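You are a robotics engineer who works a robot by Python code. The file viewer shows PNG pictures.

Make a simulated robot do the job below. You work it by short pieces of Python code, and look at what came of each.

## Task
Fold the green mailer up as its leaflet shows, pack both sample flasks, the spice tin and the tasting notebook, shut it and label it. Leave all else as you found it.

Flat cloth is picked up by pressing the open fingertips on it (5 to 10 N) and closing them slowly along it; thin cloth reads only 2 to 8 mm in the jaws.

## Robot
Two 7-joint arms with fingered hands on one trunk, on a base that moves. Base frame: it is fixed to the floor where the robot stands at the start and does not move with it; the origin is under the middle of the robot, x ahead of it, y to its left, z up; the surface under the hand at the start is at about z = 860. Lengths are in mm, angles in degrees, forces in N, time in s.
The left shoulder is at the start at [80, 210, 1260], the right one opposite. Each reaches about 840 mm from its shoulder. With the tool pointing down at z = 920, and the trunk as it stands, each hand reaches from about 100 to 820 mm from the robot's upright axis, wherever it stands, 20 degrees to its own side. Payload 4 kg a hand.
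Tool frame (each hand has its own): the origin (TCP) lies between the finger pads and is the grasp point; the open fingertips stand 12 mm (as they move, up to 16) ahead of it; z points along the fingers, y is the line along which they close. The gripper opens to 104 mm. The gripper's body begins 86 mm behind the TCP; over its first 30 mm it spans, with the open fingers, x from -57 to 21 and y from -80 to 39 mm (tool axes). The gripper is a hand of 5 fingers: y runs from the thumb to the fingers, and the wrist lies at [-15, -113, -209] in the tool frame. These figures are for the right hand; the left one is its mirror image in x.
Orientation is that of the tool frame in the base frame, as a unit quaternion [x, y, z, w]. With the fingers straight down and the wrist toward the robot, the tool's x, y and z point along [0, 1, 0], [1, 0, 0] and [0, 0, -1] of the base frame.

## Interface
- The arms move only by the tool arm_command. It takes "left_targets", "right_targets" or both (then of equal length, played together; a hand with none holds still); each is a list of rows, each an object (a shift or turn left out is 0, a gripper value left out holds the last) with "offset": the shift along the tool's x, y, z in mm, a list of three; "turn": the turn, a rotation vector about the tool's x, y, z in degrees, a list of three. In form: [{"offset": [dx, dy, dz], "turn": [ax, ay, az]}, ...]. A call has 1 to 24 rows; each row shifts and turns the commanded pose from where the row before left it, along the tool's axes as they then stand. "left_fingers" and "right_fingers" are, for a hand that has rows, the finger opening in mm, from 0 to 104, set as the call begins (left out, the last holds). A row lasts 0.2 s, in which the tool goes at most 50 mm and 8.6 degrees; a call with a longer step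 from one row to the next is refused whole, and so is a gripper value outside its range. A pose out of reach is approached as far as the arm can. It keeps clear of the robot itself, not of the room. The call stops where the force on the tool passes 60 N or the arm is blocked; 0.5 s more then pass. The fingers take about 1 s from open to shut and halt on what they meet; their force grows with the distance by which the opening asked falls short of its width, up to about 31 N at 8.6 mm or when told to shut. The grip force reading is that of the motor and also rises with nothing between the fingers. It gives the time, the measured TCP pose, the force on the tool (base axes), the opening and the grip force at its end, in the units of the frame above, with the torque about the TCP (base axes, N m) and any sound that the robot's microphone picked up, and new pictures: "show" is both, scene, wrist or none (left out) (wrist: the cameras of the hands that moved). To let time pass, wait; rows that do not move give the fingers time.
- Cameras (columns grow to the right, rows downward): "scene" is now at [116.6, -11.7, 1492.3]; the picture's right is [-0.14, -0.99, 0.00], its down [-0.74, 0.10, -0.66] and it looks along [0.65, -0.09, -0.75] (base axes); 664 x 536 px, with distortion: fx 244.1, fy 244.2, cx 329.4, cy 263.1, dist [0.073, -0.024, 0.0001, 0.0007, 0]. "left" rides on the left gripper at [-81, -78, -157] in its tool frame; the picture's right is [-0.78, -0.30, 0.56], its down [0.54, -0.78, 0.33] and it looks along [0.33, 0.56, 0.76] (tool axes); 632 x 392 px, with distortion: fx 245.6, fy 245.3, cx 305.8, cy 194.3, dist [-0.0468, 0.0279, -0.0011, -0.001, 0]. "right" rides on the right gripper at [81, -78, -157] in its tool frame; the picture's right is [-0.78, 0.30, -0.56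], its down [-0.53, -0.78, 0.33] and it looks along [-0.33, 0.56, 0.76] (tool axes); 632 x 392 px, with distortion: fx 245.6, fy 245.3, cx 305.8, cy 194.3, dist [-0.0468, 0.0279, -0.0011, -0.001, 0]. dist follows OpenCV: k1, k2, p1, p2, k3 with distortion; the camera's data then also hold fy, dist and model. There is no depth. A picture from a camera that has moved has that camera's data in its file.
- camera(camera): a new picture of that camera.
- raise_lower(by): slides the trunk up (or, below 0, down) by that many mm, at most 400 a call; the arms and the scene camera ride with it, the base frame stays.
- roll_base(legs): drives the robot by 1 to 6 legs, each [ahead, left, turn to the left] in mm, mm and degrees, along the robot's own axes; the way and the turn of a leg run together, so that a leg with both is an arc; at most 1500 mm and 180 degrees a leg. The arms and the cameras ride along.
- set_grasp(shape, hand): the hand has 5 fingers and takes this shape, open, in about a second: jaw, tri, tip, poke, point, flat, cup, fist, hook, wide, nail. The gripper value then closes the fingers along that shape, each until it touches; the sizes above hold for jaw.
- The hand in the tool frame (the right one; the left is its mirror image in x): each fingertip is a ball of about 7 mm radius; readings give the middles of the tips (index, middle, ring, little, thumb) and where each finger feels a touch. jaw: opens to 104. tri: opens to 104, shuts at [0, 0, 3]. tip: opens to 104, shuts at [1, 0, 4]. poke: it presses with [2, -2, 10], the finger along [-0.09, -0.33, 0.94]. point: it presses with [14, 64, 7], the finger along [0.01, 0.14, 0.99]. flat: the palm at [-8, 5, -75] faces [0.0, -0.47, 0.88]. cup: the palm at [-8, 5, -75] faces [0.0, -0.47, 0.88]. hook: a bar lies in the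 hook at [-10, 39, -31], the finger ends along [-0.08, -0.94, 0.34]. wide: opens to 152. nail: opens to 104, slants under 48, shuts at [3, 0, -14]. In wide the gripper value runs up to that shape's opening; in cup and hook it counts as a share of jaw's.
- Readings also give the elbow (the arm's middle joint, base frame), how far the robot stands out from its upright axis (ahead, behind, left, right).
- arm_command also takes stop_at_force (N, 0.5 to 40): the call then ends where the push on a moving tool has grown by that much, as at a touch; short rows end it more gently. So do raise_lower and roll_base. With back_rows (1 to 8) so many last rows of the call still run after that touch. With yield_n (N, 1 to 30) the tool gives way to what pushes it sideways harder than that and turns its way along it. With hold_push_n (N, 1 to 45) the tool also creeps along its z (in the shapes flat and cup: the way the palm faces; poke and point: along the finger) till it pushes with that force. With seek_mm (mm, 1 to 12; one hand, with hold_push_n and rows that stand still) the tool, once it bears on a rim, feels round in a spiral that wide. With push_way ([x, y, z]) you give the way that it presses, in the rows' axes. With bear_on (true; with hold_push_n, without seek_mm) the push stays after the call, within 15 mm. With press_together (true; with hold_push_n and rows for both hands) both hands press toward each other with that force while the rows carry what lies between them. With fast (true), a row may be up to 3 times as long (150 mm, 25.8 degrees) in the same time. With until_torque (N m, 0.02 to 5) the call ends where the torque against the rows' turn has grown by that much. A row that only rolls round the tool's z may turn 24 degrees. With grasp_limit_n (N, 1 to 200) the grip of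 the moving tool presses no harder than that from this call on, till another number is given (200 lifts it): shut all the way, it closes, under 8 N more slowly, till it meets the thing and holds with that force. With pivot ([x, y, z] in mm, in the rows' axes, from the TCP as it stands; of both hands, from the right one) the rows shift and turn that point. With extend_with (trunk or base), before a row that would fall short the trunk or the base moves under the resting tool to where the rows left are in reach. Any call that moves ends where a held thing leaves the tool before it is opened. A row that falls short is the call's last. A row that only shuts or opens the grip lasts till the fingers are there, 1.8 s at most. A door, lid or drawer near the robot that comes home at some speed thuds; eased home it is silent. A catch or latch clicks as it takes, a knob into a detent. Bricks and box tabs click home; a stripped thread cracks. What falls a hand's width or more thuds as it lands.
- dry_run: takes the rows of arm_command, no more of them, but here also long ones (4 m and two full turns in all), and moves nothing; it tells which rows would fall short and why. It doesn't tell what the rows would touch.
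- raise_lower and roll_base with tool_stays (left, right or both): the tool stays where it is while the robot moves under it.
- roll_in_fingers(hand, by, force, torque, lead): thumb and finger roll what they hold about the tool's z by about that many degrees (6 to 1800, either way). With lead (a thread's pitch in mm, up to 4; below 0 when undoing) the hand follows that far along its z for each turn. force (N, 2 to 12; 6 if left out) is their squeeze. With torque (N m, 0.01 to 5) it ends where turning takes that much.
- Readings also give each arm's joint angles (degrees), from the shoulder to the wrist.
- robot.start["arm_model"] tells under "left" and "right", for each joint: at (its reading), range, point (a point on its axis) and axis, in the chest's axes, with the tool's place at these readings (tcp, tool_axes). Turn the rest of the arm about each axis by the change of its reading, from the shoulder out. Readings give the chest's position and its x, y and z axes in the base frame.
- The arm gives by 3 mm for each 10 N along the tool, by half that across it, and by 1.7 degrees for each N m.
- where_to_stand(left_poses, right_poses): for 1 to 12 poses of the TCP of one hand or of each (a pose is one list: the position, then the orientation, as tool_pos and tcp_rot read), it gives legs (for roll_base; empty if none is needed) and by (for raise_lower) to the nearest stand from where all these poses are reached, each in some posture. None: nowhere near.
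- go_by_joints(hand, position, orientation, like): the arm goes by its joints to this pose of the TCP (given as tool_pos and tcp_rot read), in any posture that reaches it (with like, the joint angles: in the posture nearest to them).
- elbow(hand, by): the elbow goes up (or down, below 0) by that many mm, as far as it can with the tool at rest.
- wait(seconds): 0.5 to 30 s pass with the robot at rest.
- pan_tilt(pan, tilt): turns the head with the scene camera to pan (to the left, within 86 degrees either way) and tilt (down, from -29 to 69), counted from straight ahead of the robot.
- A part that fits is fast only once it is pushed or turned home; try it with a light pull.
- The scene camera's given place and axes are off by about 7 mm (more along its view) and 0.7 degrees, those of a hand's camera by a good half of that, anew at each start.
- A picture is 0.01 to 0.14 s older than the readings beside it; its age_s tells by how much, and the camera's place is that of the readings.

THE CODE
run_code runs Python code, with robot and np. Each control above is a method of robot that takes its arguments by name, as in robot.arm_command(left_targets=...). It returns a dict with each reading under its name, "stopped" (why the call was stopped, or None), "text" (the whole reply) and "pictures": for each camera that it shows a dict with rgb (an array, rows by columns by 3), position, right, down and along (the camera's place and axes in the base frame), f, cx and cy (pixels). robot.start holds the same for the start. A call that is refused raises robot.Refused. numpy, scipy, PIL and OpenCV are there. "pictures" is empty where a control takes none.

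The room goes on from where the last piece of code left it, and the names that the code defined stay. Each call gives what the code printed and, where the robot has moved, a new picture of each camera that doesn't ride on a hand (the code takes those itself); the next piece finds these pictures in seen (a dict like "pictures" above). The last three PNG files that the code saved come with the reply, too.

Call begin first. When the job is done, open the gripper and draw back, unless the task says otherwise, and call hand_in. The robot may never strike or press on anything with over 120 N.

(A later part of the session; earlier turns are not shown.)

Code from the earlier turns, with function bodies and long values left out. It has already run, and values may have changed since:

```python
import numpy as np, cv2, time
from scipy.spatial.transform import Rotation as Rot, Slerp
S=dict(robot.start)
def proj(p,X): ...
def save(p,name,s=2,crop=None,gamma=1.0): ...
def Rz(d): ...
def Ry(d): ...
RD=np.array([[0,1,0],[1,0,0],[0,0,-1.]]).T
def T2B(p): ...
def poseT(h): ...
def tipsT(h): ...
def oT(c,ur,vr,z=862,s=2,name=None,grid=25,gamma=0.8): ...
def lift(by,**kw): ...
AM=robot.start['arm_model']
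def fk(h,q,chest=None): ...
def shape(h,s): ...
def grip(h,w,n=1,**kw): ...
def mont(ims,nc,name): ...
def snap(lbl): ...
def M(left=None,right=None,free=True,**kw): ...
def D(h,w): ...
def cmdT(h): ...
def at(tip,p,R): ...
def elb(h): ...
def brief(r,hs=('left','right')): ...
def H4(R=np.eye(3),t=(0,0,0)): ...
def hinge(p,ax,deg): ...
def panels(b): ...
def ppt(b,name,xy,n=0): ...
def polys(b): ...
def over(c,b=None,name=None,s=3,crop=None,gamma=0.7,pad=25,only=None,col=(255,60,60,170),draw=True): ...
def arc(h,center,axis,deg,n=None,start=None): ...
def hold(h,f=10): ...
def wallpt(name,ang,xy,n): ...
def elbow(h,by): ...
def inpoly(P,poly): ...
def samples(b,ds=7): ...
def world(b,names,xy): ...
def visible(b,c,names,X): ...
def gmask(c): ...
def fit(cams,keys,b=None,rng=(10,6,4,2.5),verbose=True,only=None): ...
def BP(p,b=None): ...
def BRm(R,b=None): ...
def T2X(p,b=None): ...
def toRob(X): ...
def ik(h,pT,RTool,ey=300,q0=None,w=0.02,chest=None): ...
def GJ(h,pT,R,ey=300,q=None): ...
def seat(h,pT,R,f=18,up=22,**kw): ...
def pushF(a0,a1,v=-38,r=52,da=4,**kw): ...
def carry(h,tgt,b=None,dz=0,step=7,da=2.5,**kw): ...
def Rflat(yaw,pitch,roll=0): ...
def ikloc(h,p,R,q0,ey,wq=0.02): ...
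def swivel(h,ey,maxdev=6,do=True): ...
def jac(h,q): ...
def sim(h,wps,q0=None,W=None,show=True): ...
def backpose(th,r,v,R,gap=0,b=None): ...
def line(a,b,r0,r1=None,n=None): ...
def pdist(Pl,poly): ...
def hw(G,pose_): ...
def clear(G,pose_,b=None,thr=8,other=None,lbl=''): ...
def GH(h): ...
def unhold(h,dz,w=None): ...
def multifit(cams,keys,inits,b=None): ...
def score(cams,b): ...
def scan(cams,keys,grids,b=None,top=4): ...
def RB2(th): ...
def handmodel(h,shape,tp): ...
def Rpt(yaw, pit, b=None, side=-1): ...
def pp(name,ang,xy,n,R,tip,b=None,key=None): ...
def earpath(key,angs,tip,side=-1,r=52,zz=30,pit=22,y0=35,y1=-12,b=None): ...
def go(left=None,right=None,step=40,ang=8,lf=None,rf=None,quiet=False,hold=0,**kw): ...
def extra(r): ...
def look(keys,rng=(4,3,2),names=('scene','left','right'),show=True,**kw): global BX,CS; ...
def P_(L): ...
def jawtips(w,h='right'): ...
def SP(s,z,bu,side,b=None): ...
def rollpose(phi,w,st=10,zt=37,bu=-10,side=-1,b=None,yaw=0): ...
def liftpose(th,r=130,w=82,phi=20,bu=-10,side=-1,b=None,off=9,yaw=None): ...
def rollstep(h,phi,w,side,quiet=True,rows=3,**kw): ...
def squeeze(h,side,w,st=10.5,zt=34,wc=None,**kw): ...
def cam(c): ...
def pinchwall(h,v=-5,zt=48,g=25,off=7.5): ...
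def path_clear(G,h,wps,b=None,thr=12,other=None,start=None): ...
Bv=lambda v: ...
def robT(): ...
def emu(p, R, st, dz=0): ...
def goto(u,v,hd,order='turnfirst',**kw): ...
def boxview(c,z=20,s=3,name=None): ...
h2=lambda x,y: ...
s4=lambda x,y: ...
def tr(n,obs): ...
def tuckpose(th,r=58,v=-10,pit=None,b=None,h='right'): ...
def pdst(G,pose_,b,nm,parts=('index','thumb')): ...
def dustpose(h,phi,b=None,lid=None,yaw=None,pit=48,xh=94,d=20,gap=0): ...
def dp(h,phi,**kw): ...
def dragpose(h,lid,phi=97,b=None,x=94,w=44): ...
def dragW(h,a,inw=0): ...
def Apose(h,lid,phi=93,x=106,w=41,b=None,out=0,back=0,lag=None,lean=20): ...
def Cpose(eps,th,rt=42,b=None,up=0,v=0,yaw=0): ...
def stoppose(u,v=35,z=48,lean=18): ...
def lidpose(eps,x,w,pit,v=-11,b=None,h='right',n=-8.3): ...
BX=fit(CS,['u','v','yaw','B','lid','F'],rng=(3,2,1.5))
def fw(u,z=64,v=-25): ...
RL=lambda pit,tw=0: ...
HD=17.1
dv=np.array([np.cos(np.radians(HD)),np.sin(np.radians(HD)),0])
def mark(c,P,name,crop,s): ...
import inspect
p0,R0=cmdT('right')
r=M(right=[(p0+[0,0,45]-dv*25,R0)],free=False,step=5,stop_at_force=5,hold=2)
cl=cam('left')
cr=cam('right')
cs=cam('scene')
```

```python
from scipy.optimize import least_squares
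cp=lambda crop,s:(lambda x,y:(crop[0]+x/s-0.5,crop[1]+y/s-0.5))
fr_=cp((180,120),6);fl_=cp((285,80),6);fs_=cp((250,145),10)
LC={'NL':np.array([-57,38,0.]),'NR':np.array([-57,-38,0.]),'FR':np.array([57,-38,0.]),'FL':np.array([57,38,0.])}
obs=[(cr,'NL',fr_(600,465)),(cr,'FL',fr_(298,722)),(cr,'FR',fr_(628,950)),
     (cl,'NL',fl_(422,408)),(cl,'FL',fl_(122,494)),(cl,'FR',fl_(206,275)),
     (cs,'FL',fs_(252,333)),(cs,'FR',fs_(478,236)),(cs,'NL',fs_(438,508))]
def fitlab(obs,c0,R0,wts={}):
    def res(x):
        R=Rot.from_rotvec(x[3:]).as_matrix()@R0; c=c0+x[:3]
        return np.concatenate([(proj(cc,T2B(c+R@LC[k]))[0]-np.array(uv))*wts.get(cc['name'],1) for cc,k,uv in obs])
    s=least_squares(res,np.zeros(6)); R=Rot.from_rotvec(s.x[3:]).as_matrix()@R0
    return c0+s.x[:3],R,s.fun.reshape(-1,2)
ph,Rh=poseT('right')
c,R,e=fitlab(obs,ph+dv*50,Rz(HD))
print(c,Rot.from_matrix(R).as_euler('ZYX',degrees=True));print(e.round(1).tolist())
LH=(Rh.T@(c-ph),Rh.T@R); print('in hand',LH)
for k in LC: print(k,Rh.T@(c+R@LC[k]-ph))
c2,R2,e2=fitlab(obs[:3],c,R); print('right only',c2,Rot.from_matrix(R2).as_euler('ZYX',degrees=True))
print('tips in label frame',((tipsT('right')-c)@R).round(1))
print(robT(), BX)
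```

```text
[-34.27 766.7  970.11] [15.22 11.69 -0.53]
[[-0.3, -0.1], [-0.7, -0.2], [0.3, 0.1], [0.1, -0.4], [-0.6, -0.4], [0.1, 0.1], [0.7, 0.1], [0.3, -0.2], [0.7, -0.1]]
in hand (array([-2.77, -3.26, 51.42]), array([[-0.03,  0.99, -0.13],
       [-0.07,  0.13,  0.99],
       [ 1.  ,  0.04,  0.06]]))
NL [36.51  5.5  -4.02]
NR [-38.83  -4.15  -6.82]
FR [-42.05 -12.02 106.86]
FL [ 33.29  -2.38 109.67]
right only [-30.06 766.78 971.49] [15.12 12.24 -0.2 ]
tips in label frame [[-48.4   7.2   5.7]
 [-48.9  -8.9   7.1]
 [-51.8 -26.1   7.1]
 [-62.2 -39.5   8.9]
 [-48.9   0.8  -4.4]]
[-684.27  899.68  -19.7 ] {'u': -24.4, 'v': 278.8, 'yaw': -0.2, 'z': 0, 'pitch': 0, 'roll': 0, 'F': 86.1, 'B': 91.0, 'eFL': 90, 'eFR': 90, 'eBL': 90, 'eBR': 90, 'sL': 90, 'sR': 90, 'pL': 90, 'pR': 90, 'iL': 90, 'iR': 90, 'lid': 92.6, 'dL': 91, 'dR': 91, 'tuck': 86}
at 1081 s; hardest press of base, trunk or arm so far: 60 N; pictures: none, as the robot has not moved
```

```python
r=M(right=[(p0+[0,0,85]-dv*25,R0)],free=False,step=10,hold=1)
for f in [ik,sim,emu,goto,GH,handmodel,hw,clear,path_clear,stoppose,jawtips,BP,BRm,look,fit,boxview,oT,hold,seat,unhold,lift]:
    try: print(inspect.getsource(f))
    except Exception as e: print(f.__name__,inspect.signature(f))
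```

```text
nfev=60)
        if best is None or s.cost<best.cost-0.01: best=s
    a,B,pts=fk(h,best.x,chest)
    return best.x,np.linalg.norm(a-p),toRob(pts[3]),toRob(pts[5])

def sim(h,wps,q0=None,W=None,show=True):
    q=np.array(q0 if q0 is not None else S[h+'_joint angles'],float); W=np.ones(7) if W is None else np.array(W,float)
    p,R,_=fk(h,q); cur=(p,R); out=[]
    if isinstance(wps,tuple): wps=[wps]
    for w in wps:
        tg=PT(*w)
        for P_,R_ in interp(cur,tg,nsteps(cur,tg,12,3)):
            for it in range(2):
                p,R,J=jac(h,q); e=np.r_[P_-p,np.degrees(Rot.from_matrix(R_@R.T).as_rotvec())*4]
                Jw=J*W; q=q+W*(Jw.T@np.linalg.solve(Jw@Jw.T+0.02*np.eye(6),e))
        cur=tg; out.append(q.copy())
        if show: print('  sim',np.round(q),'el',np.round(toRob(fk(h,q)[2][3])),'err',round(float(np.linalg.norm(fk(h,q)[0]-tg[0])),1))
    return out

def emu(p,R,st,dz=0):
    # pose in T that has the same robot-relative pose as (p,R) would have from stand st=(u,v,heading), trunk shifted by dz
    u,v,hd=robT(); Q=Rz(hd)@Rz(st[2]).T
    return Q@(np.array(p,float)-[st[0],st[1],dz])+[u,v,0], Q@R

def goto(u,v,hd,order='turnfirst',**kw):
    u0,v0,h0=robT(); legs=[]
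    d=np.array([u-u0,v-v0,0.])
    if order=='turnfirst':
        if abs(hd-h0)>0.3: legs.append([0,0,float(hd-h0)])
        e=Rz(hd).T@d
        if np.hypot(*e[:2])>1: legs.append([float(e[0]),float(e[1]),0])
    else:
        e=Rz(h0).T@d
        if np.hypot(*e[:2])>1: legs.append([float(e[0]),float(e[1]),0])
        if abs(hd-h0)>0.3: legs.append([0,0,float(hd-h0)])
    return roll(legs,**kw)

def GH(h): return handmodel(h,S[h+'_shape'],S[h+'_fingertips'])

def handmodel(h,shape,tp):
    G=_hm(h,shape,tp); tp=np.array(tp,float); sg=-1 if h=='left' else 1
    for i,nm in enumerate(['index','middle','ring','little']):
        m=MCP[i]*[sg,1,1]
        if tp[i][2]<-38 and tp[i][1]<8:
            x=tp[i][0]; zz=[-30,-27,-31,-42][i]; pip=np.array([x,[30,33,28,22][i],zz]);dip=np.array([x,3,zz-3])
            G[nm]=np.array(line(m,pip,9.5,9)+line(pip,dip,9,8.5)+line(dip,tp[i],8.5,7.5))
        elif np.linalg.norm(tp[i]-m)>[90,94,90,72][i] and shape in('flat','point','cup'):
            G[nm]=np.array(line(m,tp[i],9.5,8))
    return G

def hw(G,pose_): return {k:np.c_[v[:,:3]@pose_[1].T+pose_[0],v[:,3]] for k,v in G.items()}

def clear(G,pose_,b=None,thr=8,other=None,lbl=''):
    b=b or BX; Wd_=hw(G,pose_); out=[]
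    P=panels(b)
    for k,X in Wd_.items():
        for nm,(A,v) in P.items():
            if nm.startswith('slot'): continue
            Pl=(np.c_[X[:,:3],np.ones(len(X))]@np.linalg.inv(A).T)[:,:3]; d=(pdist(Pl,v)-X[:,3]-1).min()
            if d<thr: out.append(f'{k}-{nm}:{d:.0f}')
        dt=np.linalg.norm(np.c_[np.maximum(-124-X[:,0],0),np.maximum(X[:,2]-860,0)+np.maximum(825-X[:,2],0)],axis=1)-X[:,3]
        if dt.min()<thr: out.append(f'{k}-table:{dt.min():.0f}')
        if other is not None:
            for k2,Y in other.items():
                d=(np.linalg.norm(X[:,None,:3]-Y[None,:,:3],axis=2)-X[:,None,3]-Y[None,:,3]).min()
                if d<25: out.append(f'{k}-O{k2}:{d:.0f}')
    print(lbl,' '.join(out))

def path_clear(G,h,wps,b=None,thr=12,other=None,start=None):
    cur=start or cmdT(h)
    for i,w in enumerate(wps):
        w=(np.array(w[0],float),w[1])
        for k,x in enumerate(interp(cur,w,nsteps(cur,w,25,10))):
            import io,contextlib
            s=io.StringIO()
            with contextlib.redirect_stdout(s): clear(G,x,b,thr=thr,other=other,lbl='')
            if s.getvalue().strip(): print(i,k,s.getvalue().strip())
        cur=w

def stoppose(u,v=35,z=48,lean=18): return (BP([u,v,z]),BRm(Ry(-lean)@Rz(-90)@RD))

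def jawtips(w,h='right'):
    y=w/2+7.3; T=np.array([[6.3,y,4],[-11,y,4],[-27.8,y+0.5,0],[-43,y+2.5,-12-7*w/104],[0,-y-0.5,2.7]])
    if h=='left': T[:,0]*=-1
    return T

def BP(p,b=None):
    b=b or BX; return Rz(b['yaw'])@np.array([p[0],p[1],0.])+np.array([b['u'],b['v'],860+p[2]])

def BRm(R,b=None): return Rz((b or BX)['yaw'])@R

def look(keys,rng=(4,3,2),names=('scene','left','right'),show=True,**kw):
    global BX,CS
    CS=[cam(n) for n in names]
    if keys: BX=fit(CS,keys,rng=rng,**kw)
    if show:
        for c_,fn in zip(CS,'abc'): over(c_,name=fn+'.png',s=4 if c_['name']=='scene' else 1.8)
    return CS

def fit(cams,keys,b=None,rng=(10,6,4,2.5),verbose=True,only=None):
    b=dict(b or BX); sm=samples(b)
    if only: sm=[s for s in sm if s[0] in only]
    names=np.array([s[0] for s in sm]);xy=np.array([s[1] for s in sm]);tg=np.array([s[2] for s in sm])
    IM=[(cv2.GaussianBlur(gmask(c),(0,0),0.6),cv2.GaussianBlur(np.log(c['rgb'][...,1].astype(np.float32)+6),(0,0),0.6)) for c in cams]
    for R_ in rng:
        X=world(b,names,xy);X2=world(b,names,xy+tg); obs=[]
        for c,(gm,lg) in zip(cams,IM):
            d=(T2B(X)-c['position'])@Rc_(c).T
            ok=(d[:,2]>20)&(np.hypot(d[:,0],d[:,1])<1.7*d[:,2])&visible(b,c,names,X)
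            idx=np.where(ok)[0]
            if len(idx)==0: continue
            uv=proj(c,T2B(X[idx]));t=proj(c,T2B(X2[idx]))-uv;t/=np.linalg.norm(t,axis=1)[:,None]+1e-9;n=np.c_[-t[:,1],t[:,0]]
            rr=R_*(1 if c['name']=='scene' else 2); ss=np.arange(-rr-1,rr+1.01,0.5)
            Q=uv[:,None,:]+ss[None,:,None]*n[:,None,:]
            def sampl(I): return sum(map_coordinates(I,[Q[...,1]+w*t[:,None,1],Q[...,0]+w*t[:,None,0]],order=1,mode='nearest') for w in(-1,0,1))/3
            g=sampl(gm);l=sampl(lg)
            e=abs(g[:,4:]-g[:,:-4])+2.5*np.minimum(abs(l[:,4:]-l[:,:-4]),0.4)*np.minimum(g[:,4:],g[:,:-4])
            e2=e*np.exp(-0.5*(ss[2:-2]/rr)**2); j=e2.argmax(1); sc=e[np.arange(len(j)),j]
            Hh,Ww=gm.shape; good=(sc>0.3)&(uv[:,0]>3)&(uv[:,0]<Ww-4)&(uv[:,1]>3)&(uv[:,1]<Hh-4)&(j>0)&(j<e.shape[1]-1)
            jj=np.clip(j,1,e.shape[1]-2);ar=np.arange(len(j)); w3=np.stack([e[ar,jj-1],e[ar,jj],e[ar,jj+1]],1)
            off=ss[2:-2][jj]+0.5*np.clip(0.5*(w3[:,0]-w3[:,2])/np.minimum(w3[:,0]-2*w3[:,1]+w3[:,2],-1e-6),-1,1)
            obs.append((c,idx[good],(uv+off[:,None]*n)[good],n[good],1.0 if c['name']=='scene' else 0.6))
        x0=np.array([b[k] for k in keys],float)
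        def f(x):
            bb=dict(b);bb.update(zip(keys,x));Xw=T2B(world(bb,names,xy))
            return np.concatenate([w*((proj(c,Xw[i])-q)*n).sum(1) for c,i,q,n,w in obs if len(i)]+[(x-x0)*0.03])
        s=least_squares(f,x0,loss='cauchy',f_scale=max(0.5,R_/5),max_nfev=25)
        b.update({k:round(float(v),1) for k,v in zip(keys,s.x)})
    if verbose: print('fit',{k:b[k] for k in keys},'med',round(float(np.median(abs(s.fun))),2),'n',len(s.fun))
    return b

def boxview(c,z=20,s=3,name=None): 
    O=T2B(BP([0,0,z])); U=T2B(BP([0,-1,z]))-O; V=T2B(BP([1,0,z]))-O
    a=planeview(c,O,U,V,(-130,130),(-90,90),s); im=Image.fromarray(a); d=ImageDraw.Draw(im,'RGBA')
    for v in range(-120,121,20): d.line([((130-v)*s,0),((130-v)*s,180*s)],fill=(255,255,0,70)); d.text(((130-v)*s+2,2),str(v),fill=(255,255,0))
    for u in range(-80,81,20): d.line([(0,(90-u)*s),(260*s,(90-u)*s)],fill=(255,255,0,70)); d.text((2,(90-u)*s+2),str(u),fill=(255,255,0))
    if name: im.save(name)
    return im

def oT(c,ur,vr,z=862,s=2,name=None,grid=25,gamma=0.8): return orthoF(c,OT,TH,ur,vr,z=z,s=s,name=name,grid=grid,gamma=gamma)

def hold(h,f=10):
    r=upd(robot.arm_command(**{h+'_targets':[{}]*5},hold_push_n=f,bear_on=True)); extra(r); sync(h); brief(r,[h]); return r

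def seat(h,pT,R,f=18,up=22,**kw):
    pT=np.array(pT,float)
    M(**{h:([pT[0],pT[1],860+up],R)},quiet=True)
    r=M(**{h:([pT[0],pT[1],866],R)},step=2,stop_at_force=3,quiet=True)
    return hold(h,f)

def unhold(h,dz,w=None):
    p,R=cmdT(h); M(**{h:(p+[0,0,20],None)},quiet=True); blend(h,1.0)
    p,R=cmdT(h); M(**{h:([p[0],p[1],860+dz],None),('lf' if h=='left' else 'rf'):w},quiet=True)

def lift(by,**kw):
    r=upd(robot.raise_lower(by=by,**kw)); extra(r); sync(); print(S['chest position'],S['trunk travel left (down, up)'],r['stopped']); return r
at 1082 s; hardest press of base, trunk or arm so far: 60 N; pictures: scene
```

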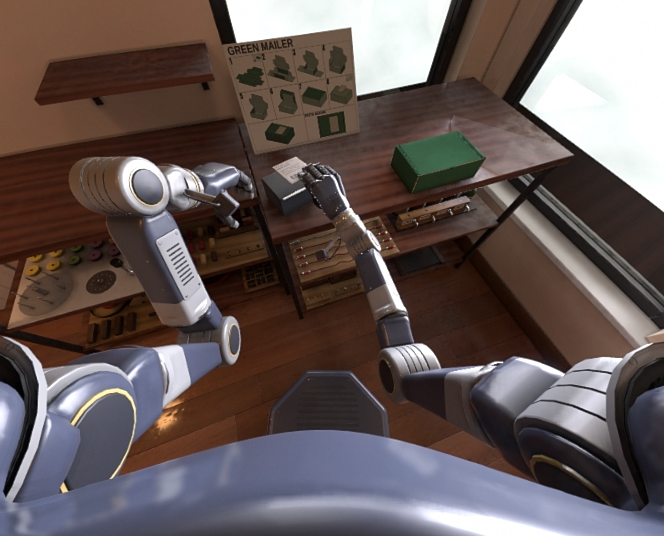

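```python
print(S['right_joint angles'],S['left_joint angles'],S['right_elbow'] if 'right_elbow' in S else '')
print([j['range'] for j in robot.start['arm_model']['right']['joints']] if 'joints' in robot.start['arm_model']['right'] else robot.start['arm_model']['right'].keys())
def lidz(bu): return 73+4*(bu+76)/152
def labpose(tilt,gap=0,cu=-0.8,cv=-19.6,yaw=0):
    # label frame (c,R) in T with its far edge 'gap' above the lid
    R=BRm(Rz(yaw)@Ry(tilt)); fe=BP([cu+57,cv,lidz(cu+57)+gap]); return fe-R@[57,0,0],R
def handfor(L):
    Rh=L[1]@LH[1].T; return L[0]-Rh@LH[0],Rh
G=GH('right'); print({k:v.shape for k,v in G.items()}); print(G['thumb'].round(0))
for t in (8,10,12,15,18,22):
    H=handfor(labpose(t)); clear(G,H,thr=25,lbl=f'tilt {t} {H[0].round(0)}')
print(poseT('left'))
```

```text
[-32.0, 23.6, 22.6, 60.3, 134.0, -46.6, -145.5] [6.8, 29.6, 1.2, 122.4, 16.8, -106.5, -11.6] [93.6, 486.4, 961.5]
dict_keys(['at', 'range', 'point', 'axis', 'slides', 'tcp', 'tool_axes'])
{'wrist': (25, 4), 'palm': (32, 4), 'cam': (12, 4), 'index': (15, 4), 'middle': (16, 4), 'ring': (15, 4), 'little': (12, 4), 'thumb': (15, 4)}
[[  4. -26. -92.  15.]
 [  4. -27. -84.  14.]
 [  4. -28. -76.  14.]
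 [  3. -30. -68.  13.]
 [  3. -31. -60.  13.]
 [  3. -32. -52.  12.]
 [  3. -32. -52.  10.]
 [  3. -29. -45.  10.]
 [  2. -25. -38.  10.]
 [  2. -22. -32.   9.]
 [  2. -18. -25.   9.]
 [  1. -15. -18.   9.]
 [  1. -11. -11.   8.]
 [  0.  -8.  -4.   8.]
 [  0.  -4.   2.   8.]]
tilt 8 [-76. 261. 951.] index-lid:19 middle-lid:21 ring-lid:23 little-F:25 thumb-F:-7 thumb-lid:-2 thumb-tuck:-2
tilt 10 [-75. 261. 955.] index-lid:23 middle-lid:24 thumb-F:-7 thumb-lid:3 thumb-tuck:3
tilt 12 [-75. 261. 959.] thumb-F:-4 thumb-lid:7 thumb-tuck:7
tilt 15 [-73. 261. 964.] thumb-F:3 thumb-lid:14 thumb-tuck:14
tilt 18 [-72. 261. 970.] thumb-F:10 thumb-lid:20 thumb-tuck:20
tilt 22 [-69. 261. 977.] thumb-F:19
(array([-176.85,  919.46, 1061.  ]), array([[ 0.57,  0.81,  0.14],
       [ 0.82, -0.56, -0.1 ],
       [ 0.  ,  0.18, -0.98]]))
at 1082 s; hardest press of base, trunk or arm so far: 60 N; pictures: none, as the robot has not moved
```

```python
print(np.array(AM['right']['range']).tolist())
H16=handfor(labpose(16)); Hup=(H16[0]+[0,0,55],H16[1])
def lpress(bu,bv,z,yaw=-70,lean=0):
    R=BRm(Rz(yaw)@Ry(-lean)@RD); return at([2,7,4],BP([bu,bv,z]),R)
for st in [(-645,556,-35),(-620,520,-32),(-630,480,-26),(-640,430,-20)]:
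    print(st)
    o=sim('right',[emu(*Hup,st),emu(*H16,st),emu(H16[0]+[-50,0,-3],H16[1],st)])
    for yaw in (-50,-70,-90):
        q,e,el,wr=ik('left',*emu(*lpress(45,-19.6,86,yaw),st)); print('   L',yaw,q.round(),round(e,1),el.round())
```

```text
[[-107.0, 107.0], [-66.0, 124.0], [-147.0, 147.0], [2.0, 147.0], [-164.0, 164.0], [-115.0, 115.0], [-172.0, 172.0]]
(-645, 556, -35)
  sim [ -31.   29.   20.   57.  130.  -41. -142.] el [ 180. -141.  971.] err 0.0
  sim [ -30.   30.   24.   44.  134.  -50. -152.] el [ 188. -136.  975.] err 0.0
  sim [ -32.   20.   24.   57.  135.  -49. -147.] el [ 142. -159.  955.] err 0.0
   L -50 [ 16.  66. -54.  47.  45. -60.   6.] 0.0 [ 330.  300. 1112.]
   L -70 [ 16.  69. -53.  37.  64. -60. -26.] 0.0 [ 337.  300. 1126.]
   L -90 [  9.  76. -40.  16.  70. -67. -61.] 0.1 [ 357.  264. 1154.]
(-620, 520, -32)
  sim [ -36.   20.   23.   69.  134.  -36. -145.] el [ 137. -156.  954.] err 0.0
  sim [ -37.   21.   26.   57.  139.  -45. -153.] el [ 141. -151.  956.] err 0.0
  sim [ -40.   11.   27.   68.  143.  -44. -152.] el [  98. -181.  945.] err 0.0
   L -50 [ 18.  60. -50.  58.  39. -65.   7.] 0.0 [ 312.  300. 1082.]
   L -70 [ 18.  62. -46.  50.  54. -66. -23.] 0.0 [ 319.  300. 1092.]
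   L -90 [ 16.  70. -53.  35.  77. -68. -52.] 0.0 [ 339.  300. 1130.]
(-630, 480, -26)
  sim [ -41.   16.   27.   73.  142.  -32. -153.] el [ 118. -162.  950.] err 0.0
  sim [ -42.   17.   30.   62.  146.  -41. -161.] el [ 121. -157.  951.] err 0.0
  sim [ -47.    7.   31.   72.  154.  -40. -163.] el [  79. -192.  943.] err 0.0
   L -50 [ 17.  64. -57.  56.  47. -62.   4.] 0.0 [ 324.  300. 1101.]
   L -70 [ 16.  67. -56.  46.  66. -62. -26.] 0.0 [ 332.  300. 1116.]
   L -90 [ 11.  73. -56.  28.  84. -68. -58.] 0.0 [ 351.  280. 1147.]
(-640, 430, -20)
  sim [ -50.   14.   33.   76.  154.  -28. -167.] el [ 102. -162.  948.] err 0.0
  sim [ -50.   15.   36.   65.  157.  -38. -172.] el [ 104. -158.  949.] err 0.0
  sim [ -59.    4.   38.   75.  170.  -37. -179.] el [  66. -202.  943.] err 0.0
   L -50 [ 15.  66. -60.  53.  53. -60.  -1.] 0.0 [ 331.  296. 1111.]
   L -70 [ 15.  72. -66.  42.  79. -59. -32.] 0.0 [ 343.  300. 1142.]
   L -90 [  6.  75. -52.  22.  82. -71. -65.] 0.0 [ 358.  254. 1153.]
at 1082 s; hardest press of base, trunk or arm so far: 60 N; pictures: none, as the robot has not moved
```

```python
r=goto(-612,530,-35,order='turnfirst')
print(robT(),poseT('right')[0],poseT('left')[0]); brief(r,['right'])
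cl=cam('left');cr=cam('right');cs=cam('scene')
save(cl,'l.png',2,gamma=0.7);save(cr,'r.png',2,gamma=0.7);save(cs,'s.png',2,gamma=0.8)
```

```text
>> right_touch: [[5.1, 2.8, 3.1], [-10.7, 1.7, 1.9], [-27.4, -1.2, -0.2], -, [1.2, 1.0, 2.0]]
base T [-618.7   531.87    0.  ] -34.9 None [647.0, 270.0, 287.0, 298.0]
[-618.7   531.87  -34.9 ] [ -72.33  234.8  1021.1 ] [-119.63  415.79 1060.2 ]
t=1085.8 
 R T=[ -72.3  234.8 1021.1] F=[0.49 0.09 0.1 ] M=[-0.03 -0.03  0.  ] w=1.5 g=14.6 el=[ 164. -148.  960.]
at 1086 s; hardest press of base, trunk or arm so far: 60 N; pictures: scene, l.png, r.png, s.png
```

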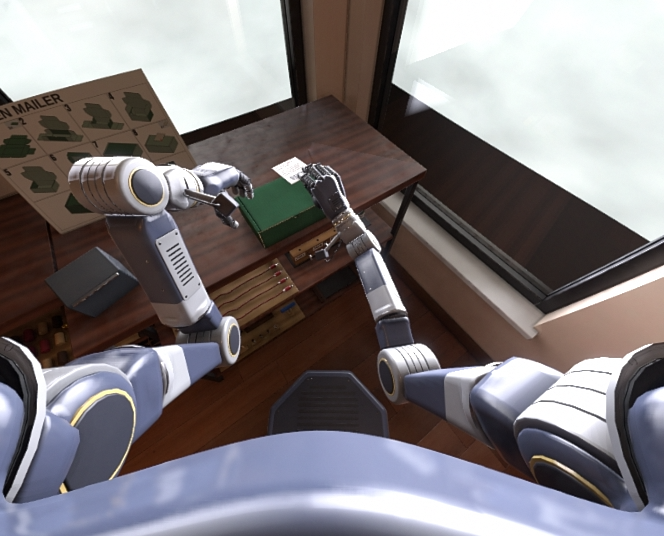

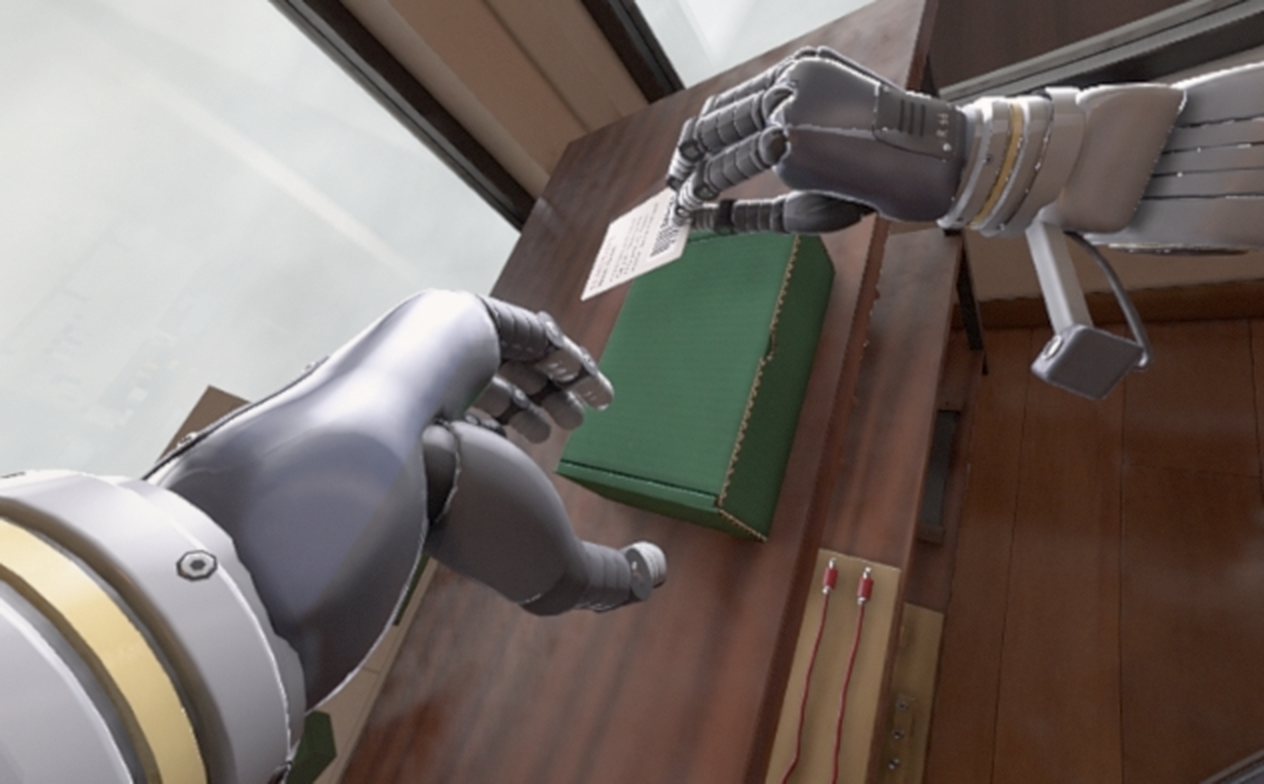

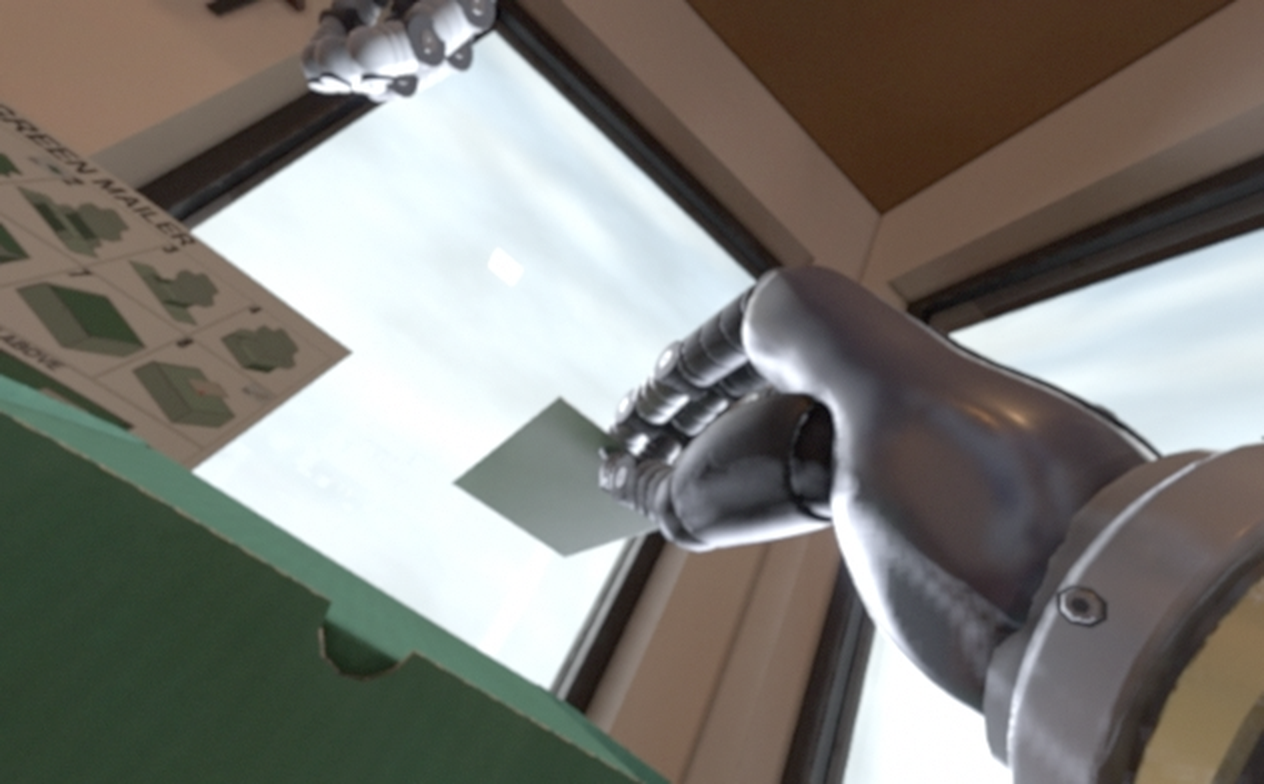

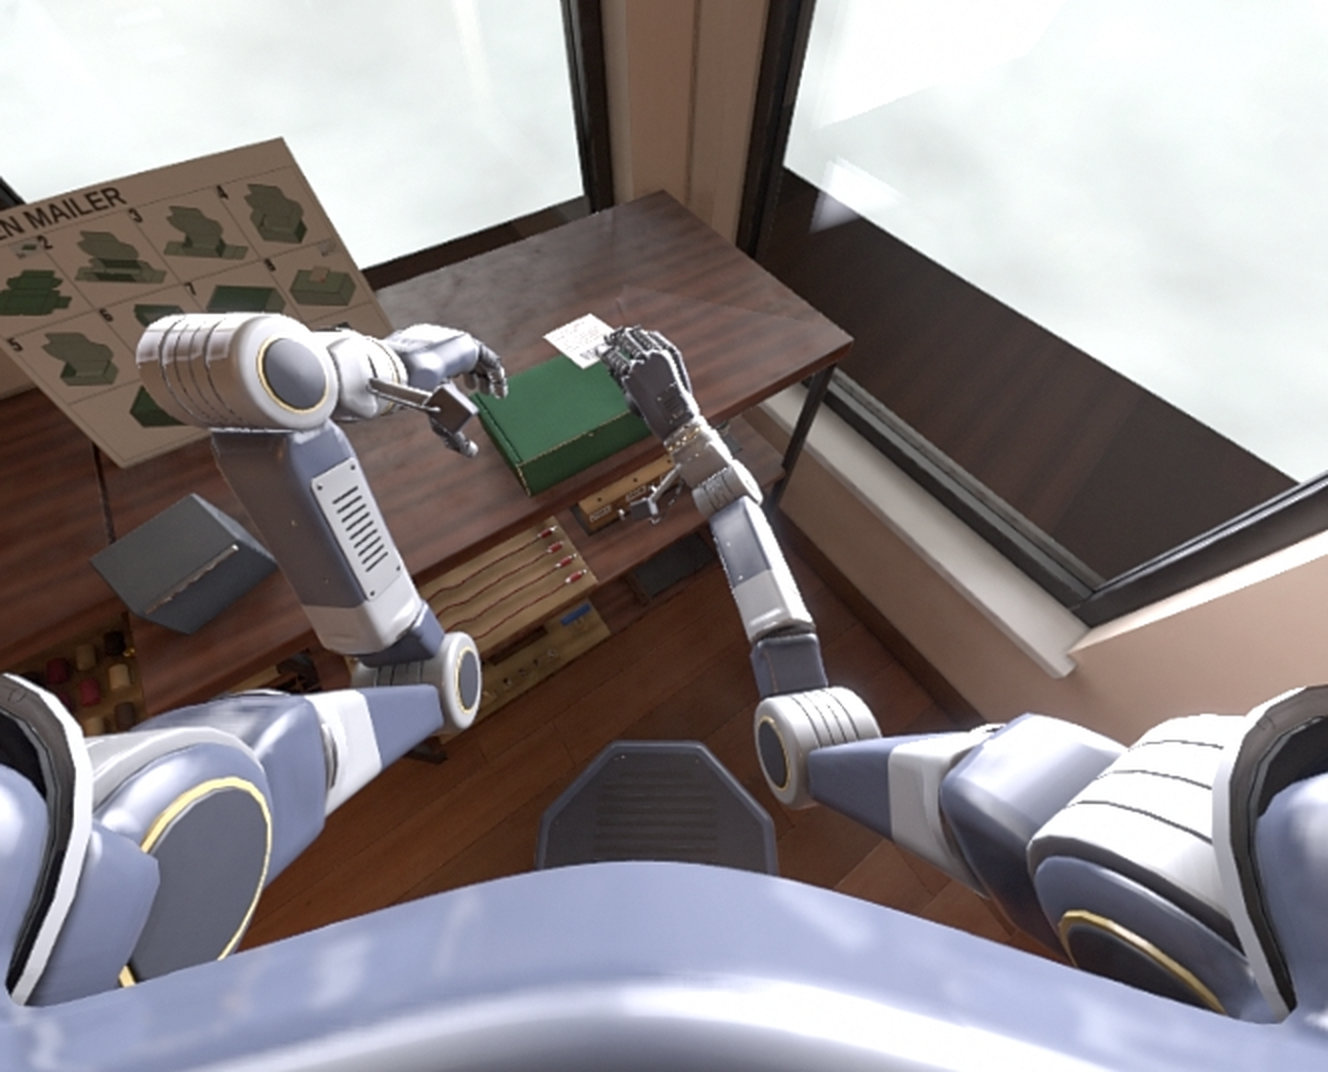

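```python
CS=[cs,cl,cr]
b1=fit([cs,cl],['u','v','yaw','lid'],rng=(4,3,2))
b2=fit([cl],['u','v','yaw'],rng=(4,3,2))
b3=fit([cs],['u','v','yaw'],rng=(4,3,2))
def labnow():
    ph,Rh=poseT('right'); return ph+Rh@LH[0],Rh@LH[1]
def labpts(L): return [L[0]+L[1]@LC[k] for k in ('NL','NR','FR','FL')]
mark(cl,labpts(labnow()),'l.png',(275,75,375,165),10)
mark(cr,labpts(labnow()),'r.png',(210,185,340,295),8)
mark(cs,labpts(labnow()),'s.png',(260,145,330,200),14)
```

```text
fit {'u': -21.1, 'v': 278.2, 'yaw': -0.4, 'lid': 94.9} med 0.42 n 856
fit {'u': -21.0, 'v': 278.3, 'yaw': -0.5} med 0.4 n 492
fit {'u': -21.7, 'v': 279.7, 'yaw': -0.1} med 0.47 n 385
at 1086 s; hardest press of base, trunk or arm so far: 60 N; pictures: l.png, r.png, s.png
```

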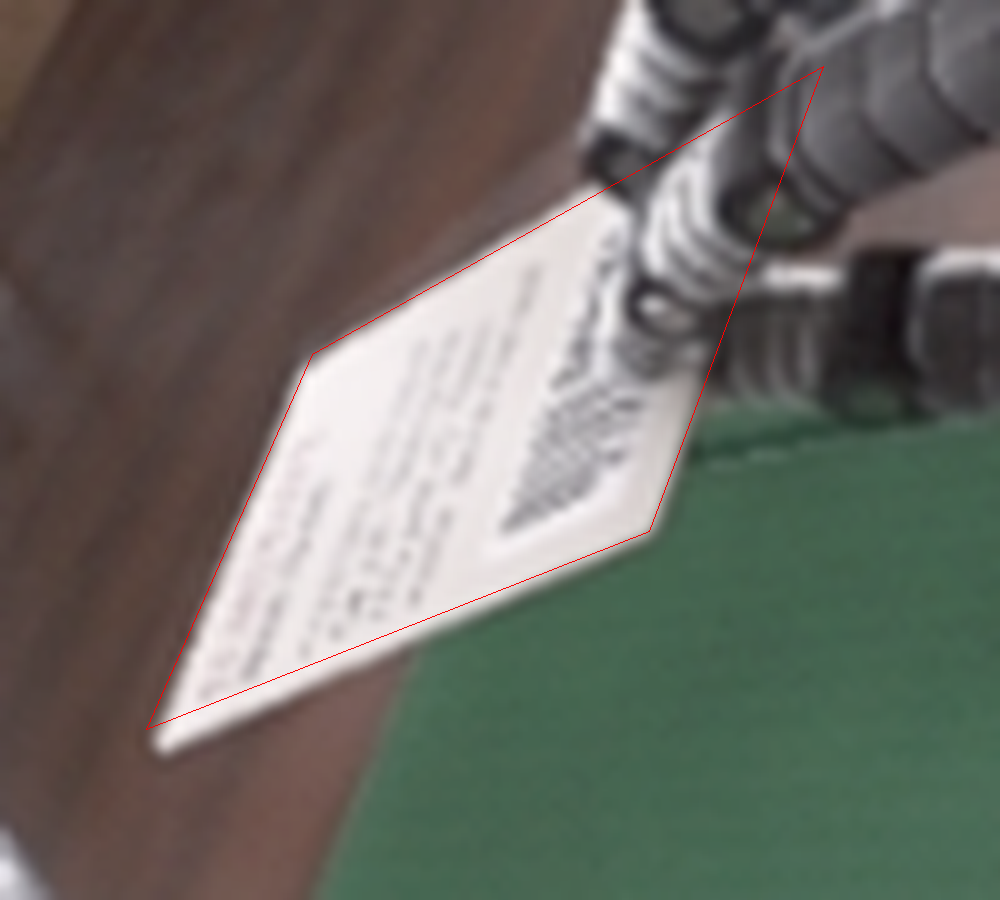

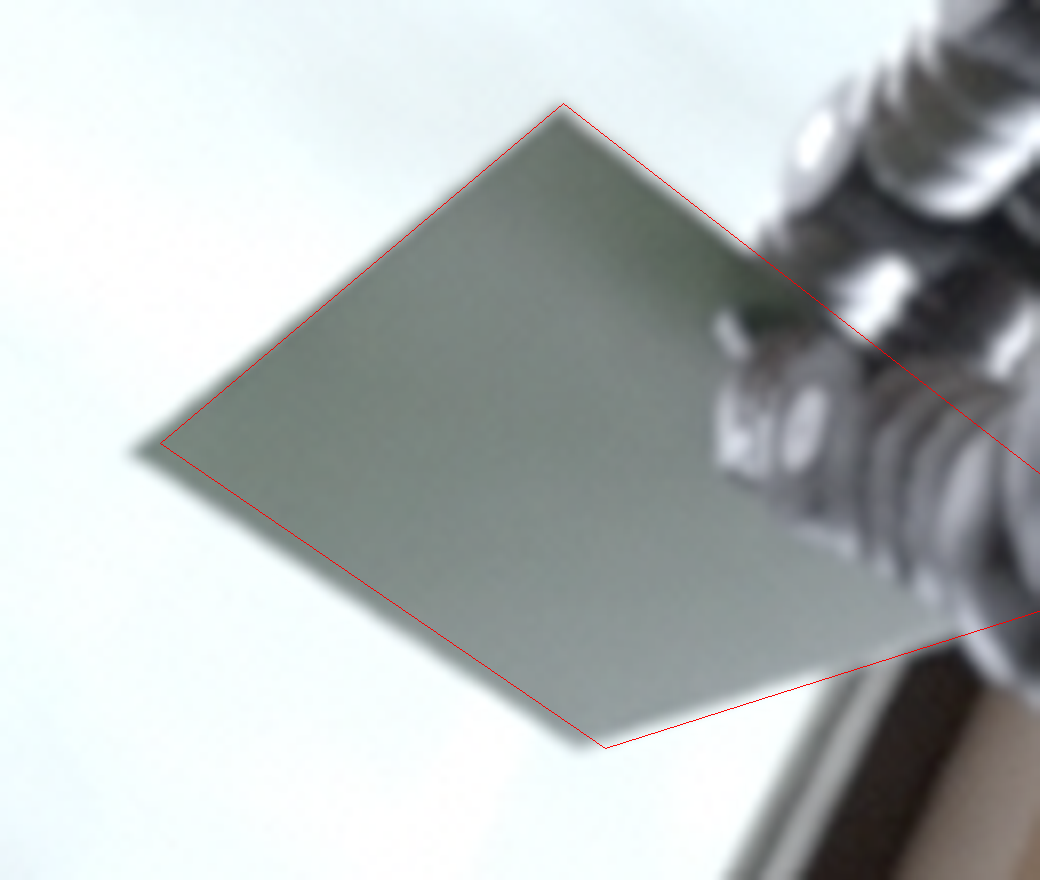

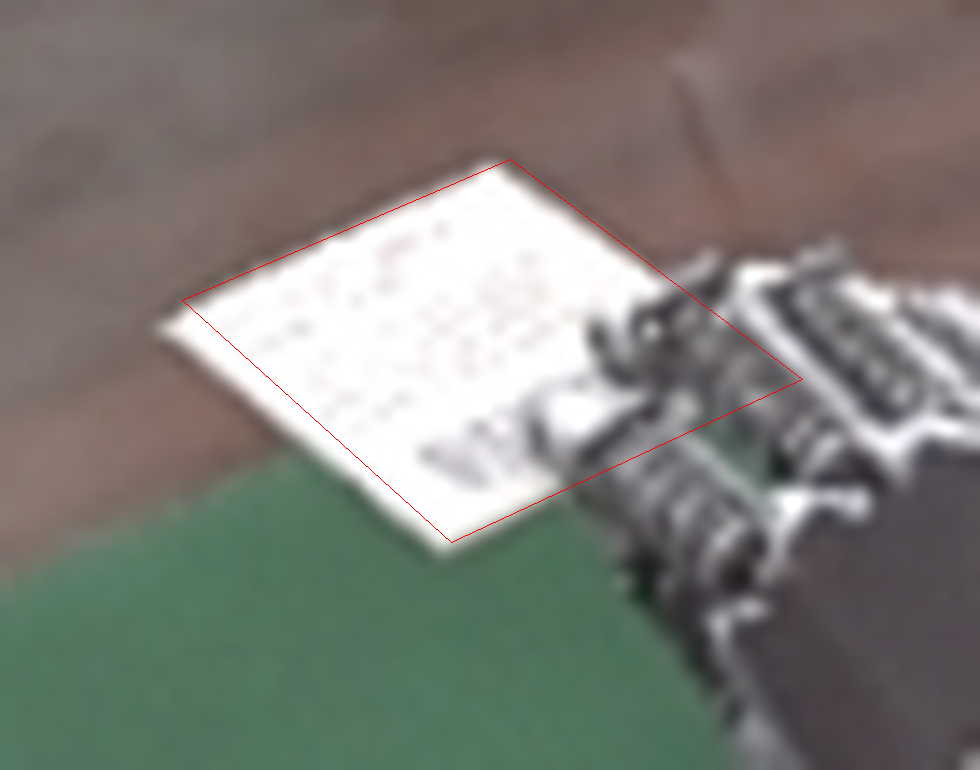

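```python
BX.update(u=-21.2,v=278.6,yaw=-0.4)
fl_=cp((275,75),10);fr_=cp((210,185),8);fs_=cp((260,145),14)
obs=[(cr,'NL',fr_(562,108)),(cr,'FL',fr_(125,453)),(cr,'FR',fr_(582,753)),
     (cl,'NL',fl_(652,534)),(cl,'FL',fl_(155,756)),(cl,'FR',fl_(312,360)),
     (cs,'FL',fs_(158,328)),(cs,'FR',fs_(497,162)),(cs,'NL',fs_(445,553))]
def setLH(obs):
    global LH
    ph,Rh=poseT('right'); c,R,e=fitlab(obs,*labnow())
    LH=(Rh.T@(c-ph),Rh.T@R); print('label',c.round(1),Rot.from_matrix(R).as_euler('ZYX',degrees=True).round(1),'res',e.round(1).tolist()); print('in hand',LH[0],Rot.from_matrix(LH[1]).as_euler('ZYX',degrees=True))
    print('corners in box',[ (Rz(BX['yaw']).T@(p-BP([0,0,0]))).round(1).tolist() for p in labpts((c,R))])
setLH(obs)
H=handfor(labpose(16,gap=20)); print(H[0]); sim('right',[H]); path_clear(GH('right'),'right',[H],thr=20)
r=M(right=[H],free=False,step=8,ang=2,hold=1)
cl=cam('left');cr=cam('right');cs=cam('scene')
def marks():
    L=labpts(labnow())
    for c_,n,m in((cl,'l.png',15),(cr,'r.png',15),(cs,'s.png',12)):
        uv=proj(c_,T2B(np.array(L))); lo=np.floor(uv.min(0)-m).astype(int); hi=np.ceil(uv.max(0)+m).astype(int)
        s=int(1000/max(hi-lo)); crop=(int(lo[0]),int(lo[1]),int(hi[0]),int(hi[1])); mark(c_,L,n,crop,s); CP[n[0]]=cp(crop,s); print(n,crop,s)
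CP={}; marks()
```

```text
label [ -21.1  234.6 1010.1] [ 0.9 13.1 -2. ] res [[-0.3, -0.1], [0.6, 0.2], [0.1, -0.5], [0.0, 0.1], [0.4, -0.1], [-0.4, 1.4], [1.3, -0.4], [0.0, 0.4], [0.5, -0.5]]
in hand [-1.36 -4.05 52.23] [-92.41 -84.68   8.05]
corners in box [[-56.2, -7.3, 161.8], [-53.9, -83.2, 164.4], [57.1, -80.7, 138.4], [54.7, -4.8, 135.9]]
[-70.53 260.41 985.76]
  sim [ -39.   22.   26.   58.  141.  -44. -154.] el [ 149. -143.  959.] err 0.0
  >> right_touch: [[6.0, 1.9, 3.2], [-11.9, 1.0, 2.9], [-26.8, 0.1, -0.6], -, [0.3, 1.6, 2.1]]
t=1087.4 
 R T=[-70.5 260.6 984.8] F=[-0.15  0.28  0.5 ] M=[ 0.01 -0.03  0.  ] w=0.4 g=15.3 el=[ 151. -142.  960.]
l.png (285, 100, 378, 191) 10
r.png (207, 182, 367, 293) 6
s.png (255, 160, 321, 210) 15
at 1087 s; hardest press of base, trunk or arm so far: 60 N; pictures: scene, l.png, r.png, s.png
```

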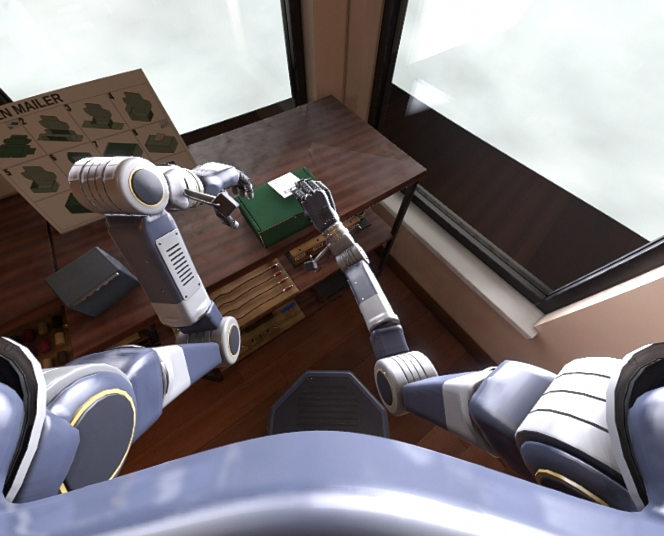

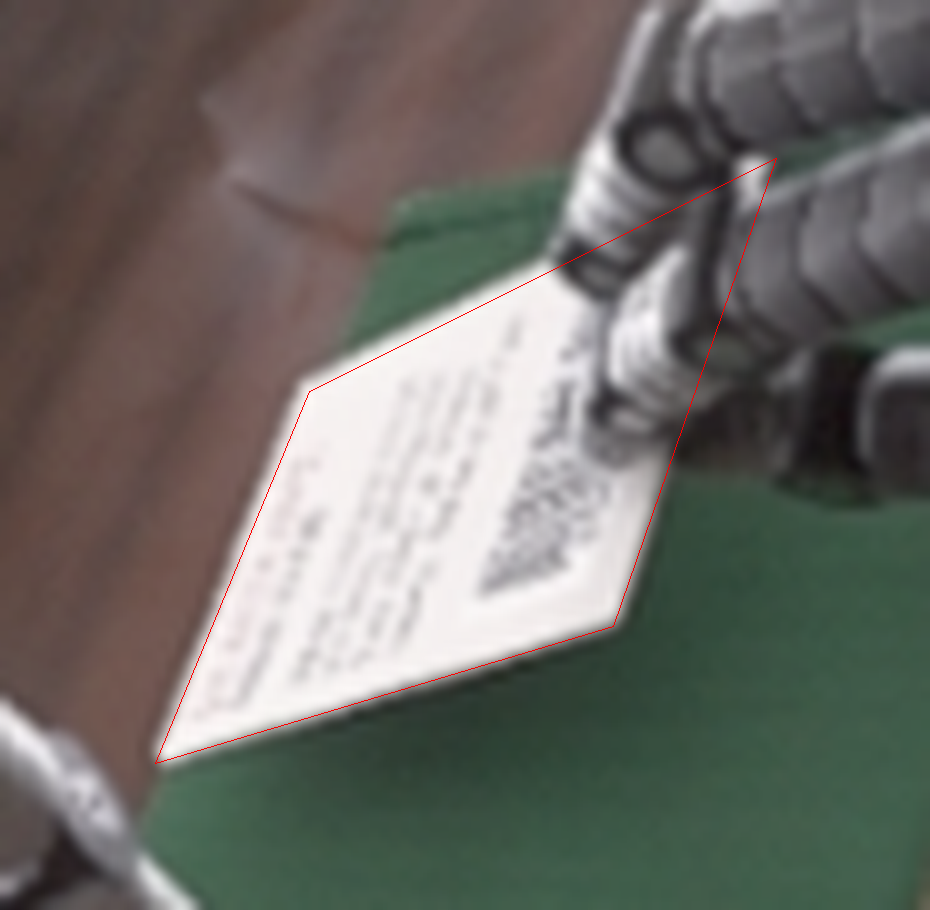

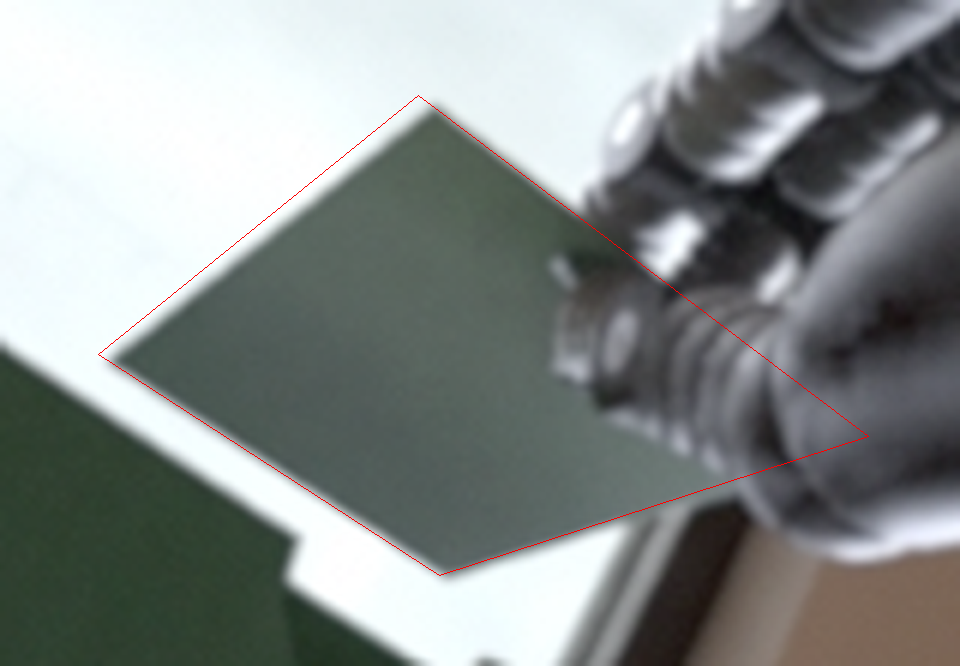

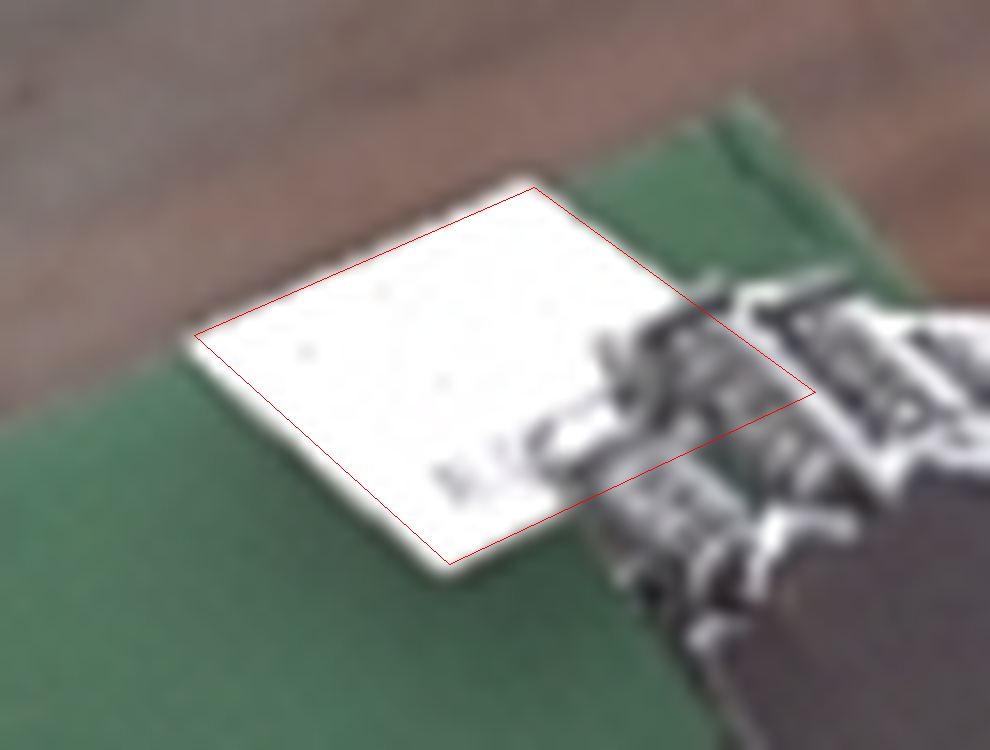

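```python
GL=handmodel('left','jaw',jawtips(0,'left'))
def lidx(bu,bv,z,yaw=-70,lean=0):   # left index tip centre at box coords
    R=BRm(Rz(yaw)@Ry(-lean)@RD); return at([-6.3,7.3,4],BP([bu,bv,z]),R)
H16=handfor(labpose(16)); OR=hw(GH('right'),H16)
for yaw in (-60,-70,-80): clear(GL,lidx(42,-19.6,88,yaw),thr=10,other=OR,lbl=str(yaw))
W=[lidx(42,55,130)]
path_clear(GH('left'),'left',W,other=hw(GH('right'),poseT('right')),thr=15); sim('left',W+[lidx(42,-19.6,110),lidx(42,-19.6,88)])
```

```text
-60 index-lid:5 middle-lid:4 ring-B:7 ring-lid:7 thumb-lid:6
-70 index-lid:5 middle-lid:4 ring-B:7 ring-lid:7 thumb-lid:6
-80 index-lid:5 middle-lid:4 ring-B:7 ring-lid:7 thumb-lid:5
  sim [ 10.  52.  -1.  66.  26. -90. -38.] el [ 301.  250. 1043.] err 0.0
  sim [  3.  57.  -3.  54.  24. -80. -35.] el [ 320.  225. 1062.] err 0.0
  sim [  3.  55.  -3.  52.  24. -77. -36.] el [ 314.  224. 1054.] err 0.0
at 1087 s; hardest press of base, trunk or arm so far: 60 N; pictures: none, as the robot has not moved
```

```python
r=M(left=W,lf=0,step=30,grasp_limit_n=3)
r=M(right=[handfor(labpose(16,gap=5))],free=False,step=4,hold=1)
cl=cam('left');cr=cam('right');cs=cam('scene')
marks(); save(cl,'r.png',2,gamma=0.8)
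b2=fit([cl],['u','v','yaw'],rng=(4,3,2))
```

```text
>> right_touch: [[4.9, 1.9, 2.7], [-10.0, -0.9, 2.1], [-27.4, -0.6, 0.2], -, [-0.3, 1.1, 2.4]]
t=1089.1 
 L T=[ 25.1 343.2 994.8] F=[ 0.6 -0.5  0.4] M=[-0.04  0.    0.01] w=19.3 g=0.0 el=[ 301.  253. 1043.]
  >> right_touch: [[4.0, 1.4, 3.2], [-10.1, -0.8, 2.2], [-26.8, -1.4, -0.7], -, [0.1, 1.0, 2.6]]
t=1090.7 
 R T=[-69.8 259.8 969. ] F=[ 0.72 -0.58 -0.1 ] M=[-0.    0.01  0.03] w=0.4 g=14.7 el=[ 147. -136.  959.]
l.png (305, 69, 445, 219) 6
r.png (209, 183, 368, 294) 6
s.png (256, 164, 322, 214) 15
fit {'u': -24.3, 'v': 280.7, 'yaw': -0.3} med 0.57 n 370
at 1091 s; hardest press of base, trunk or arm so far: 60 N; pictures: scene, l.png, s.png, r.png
```

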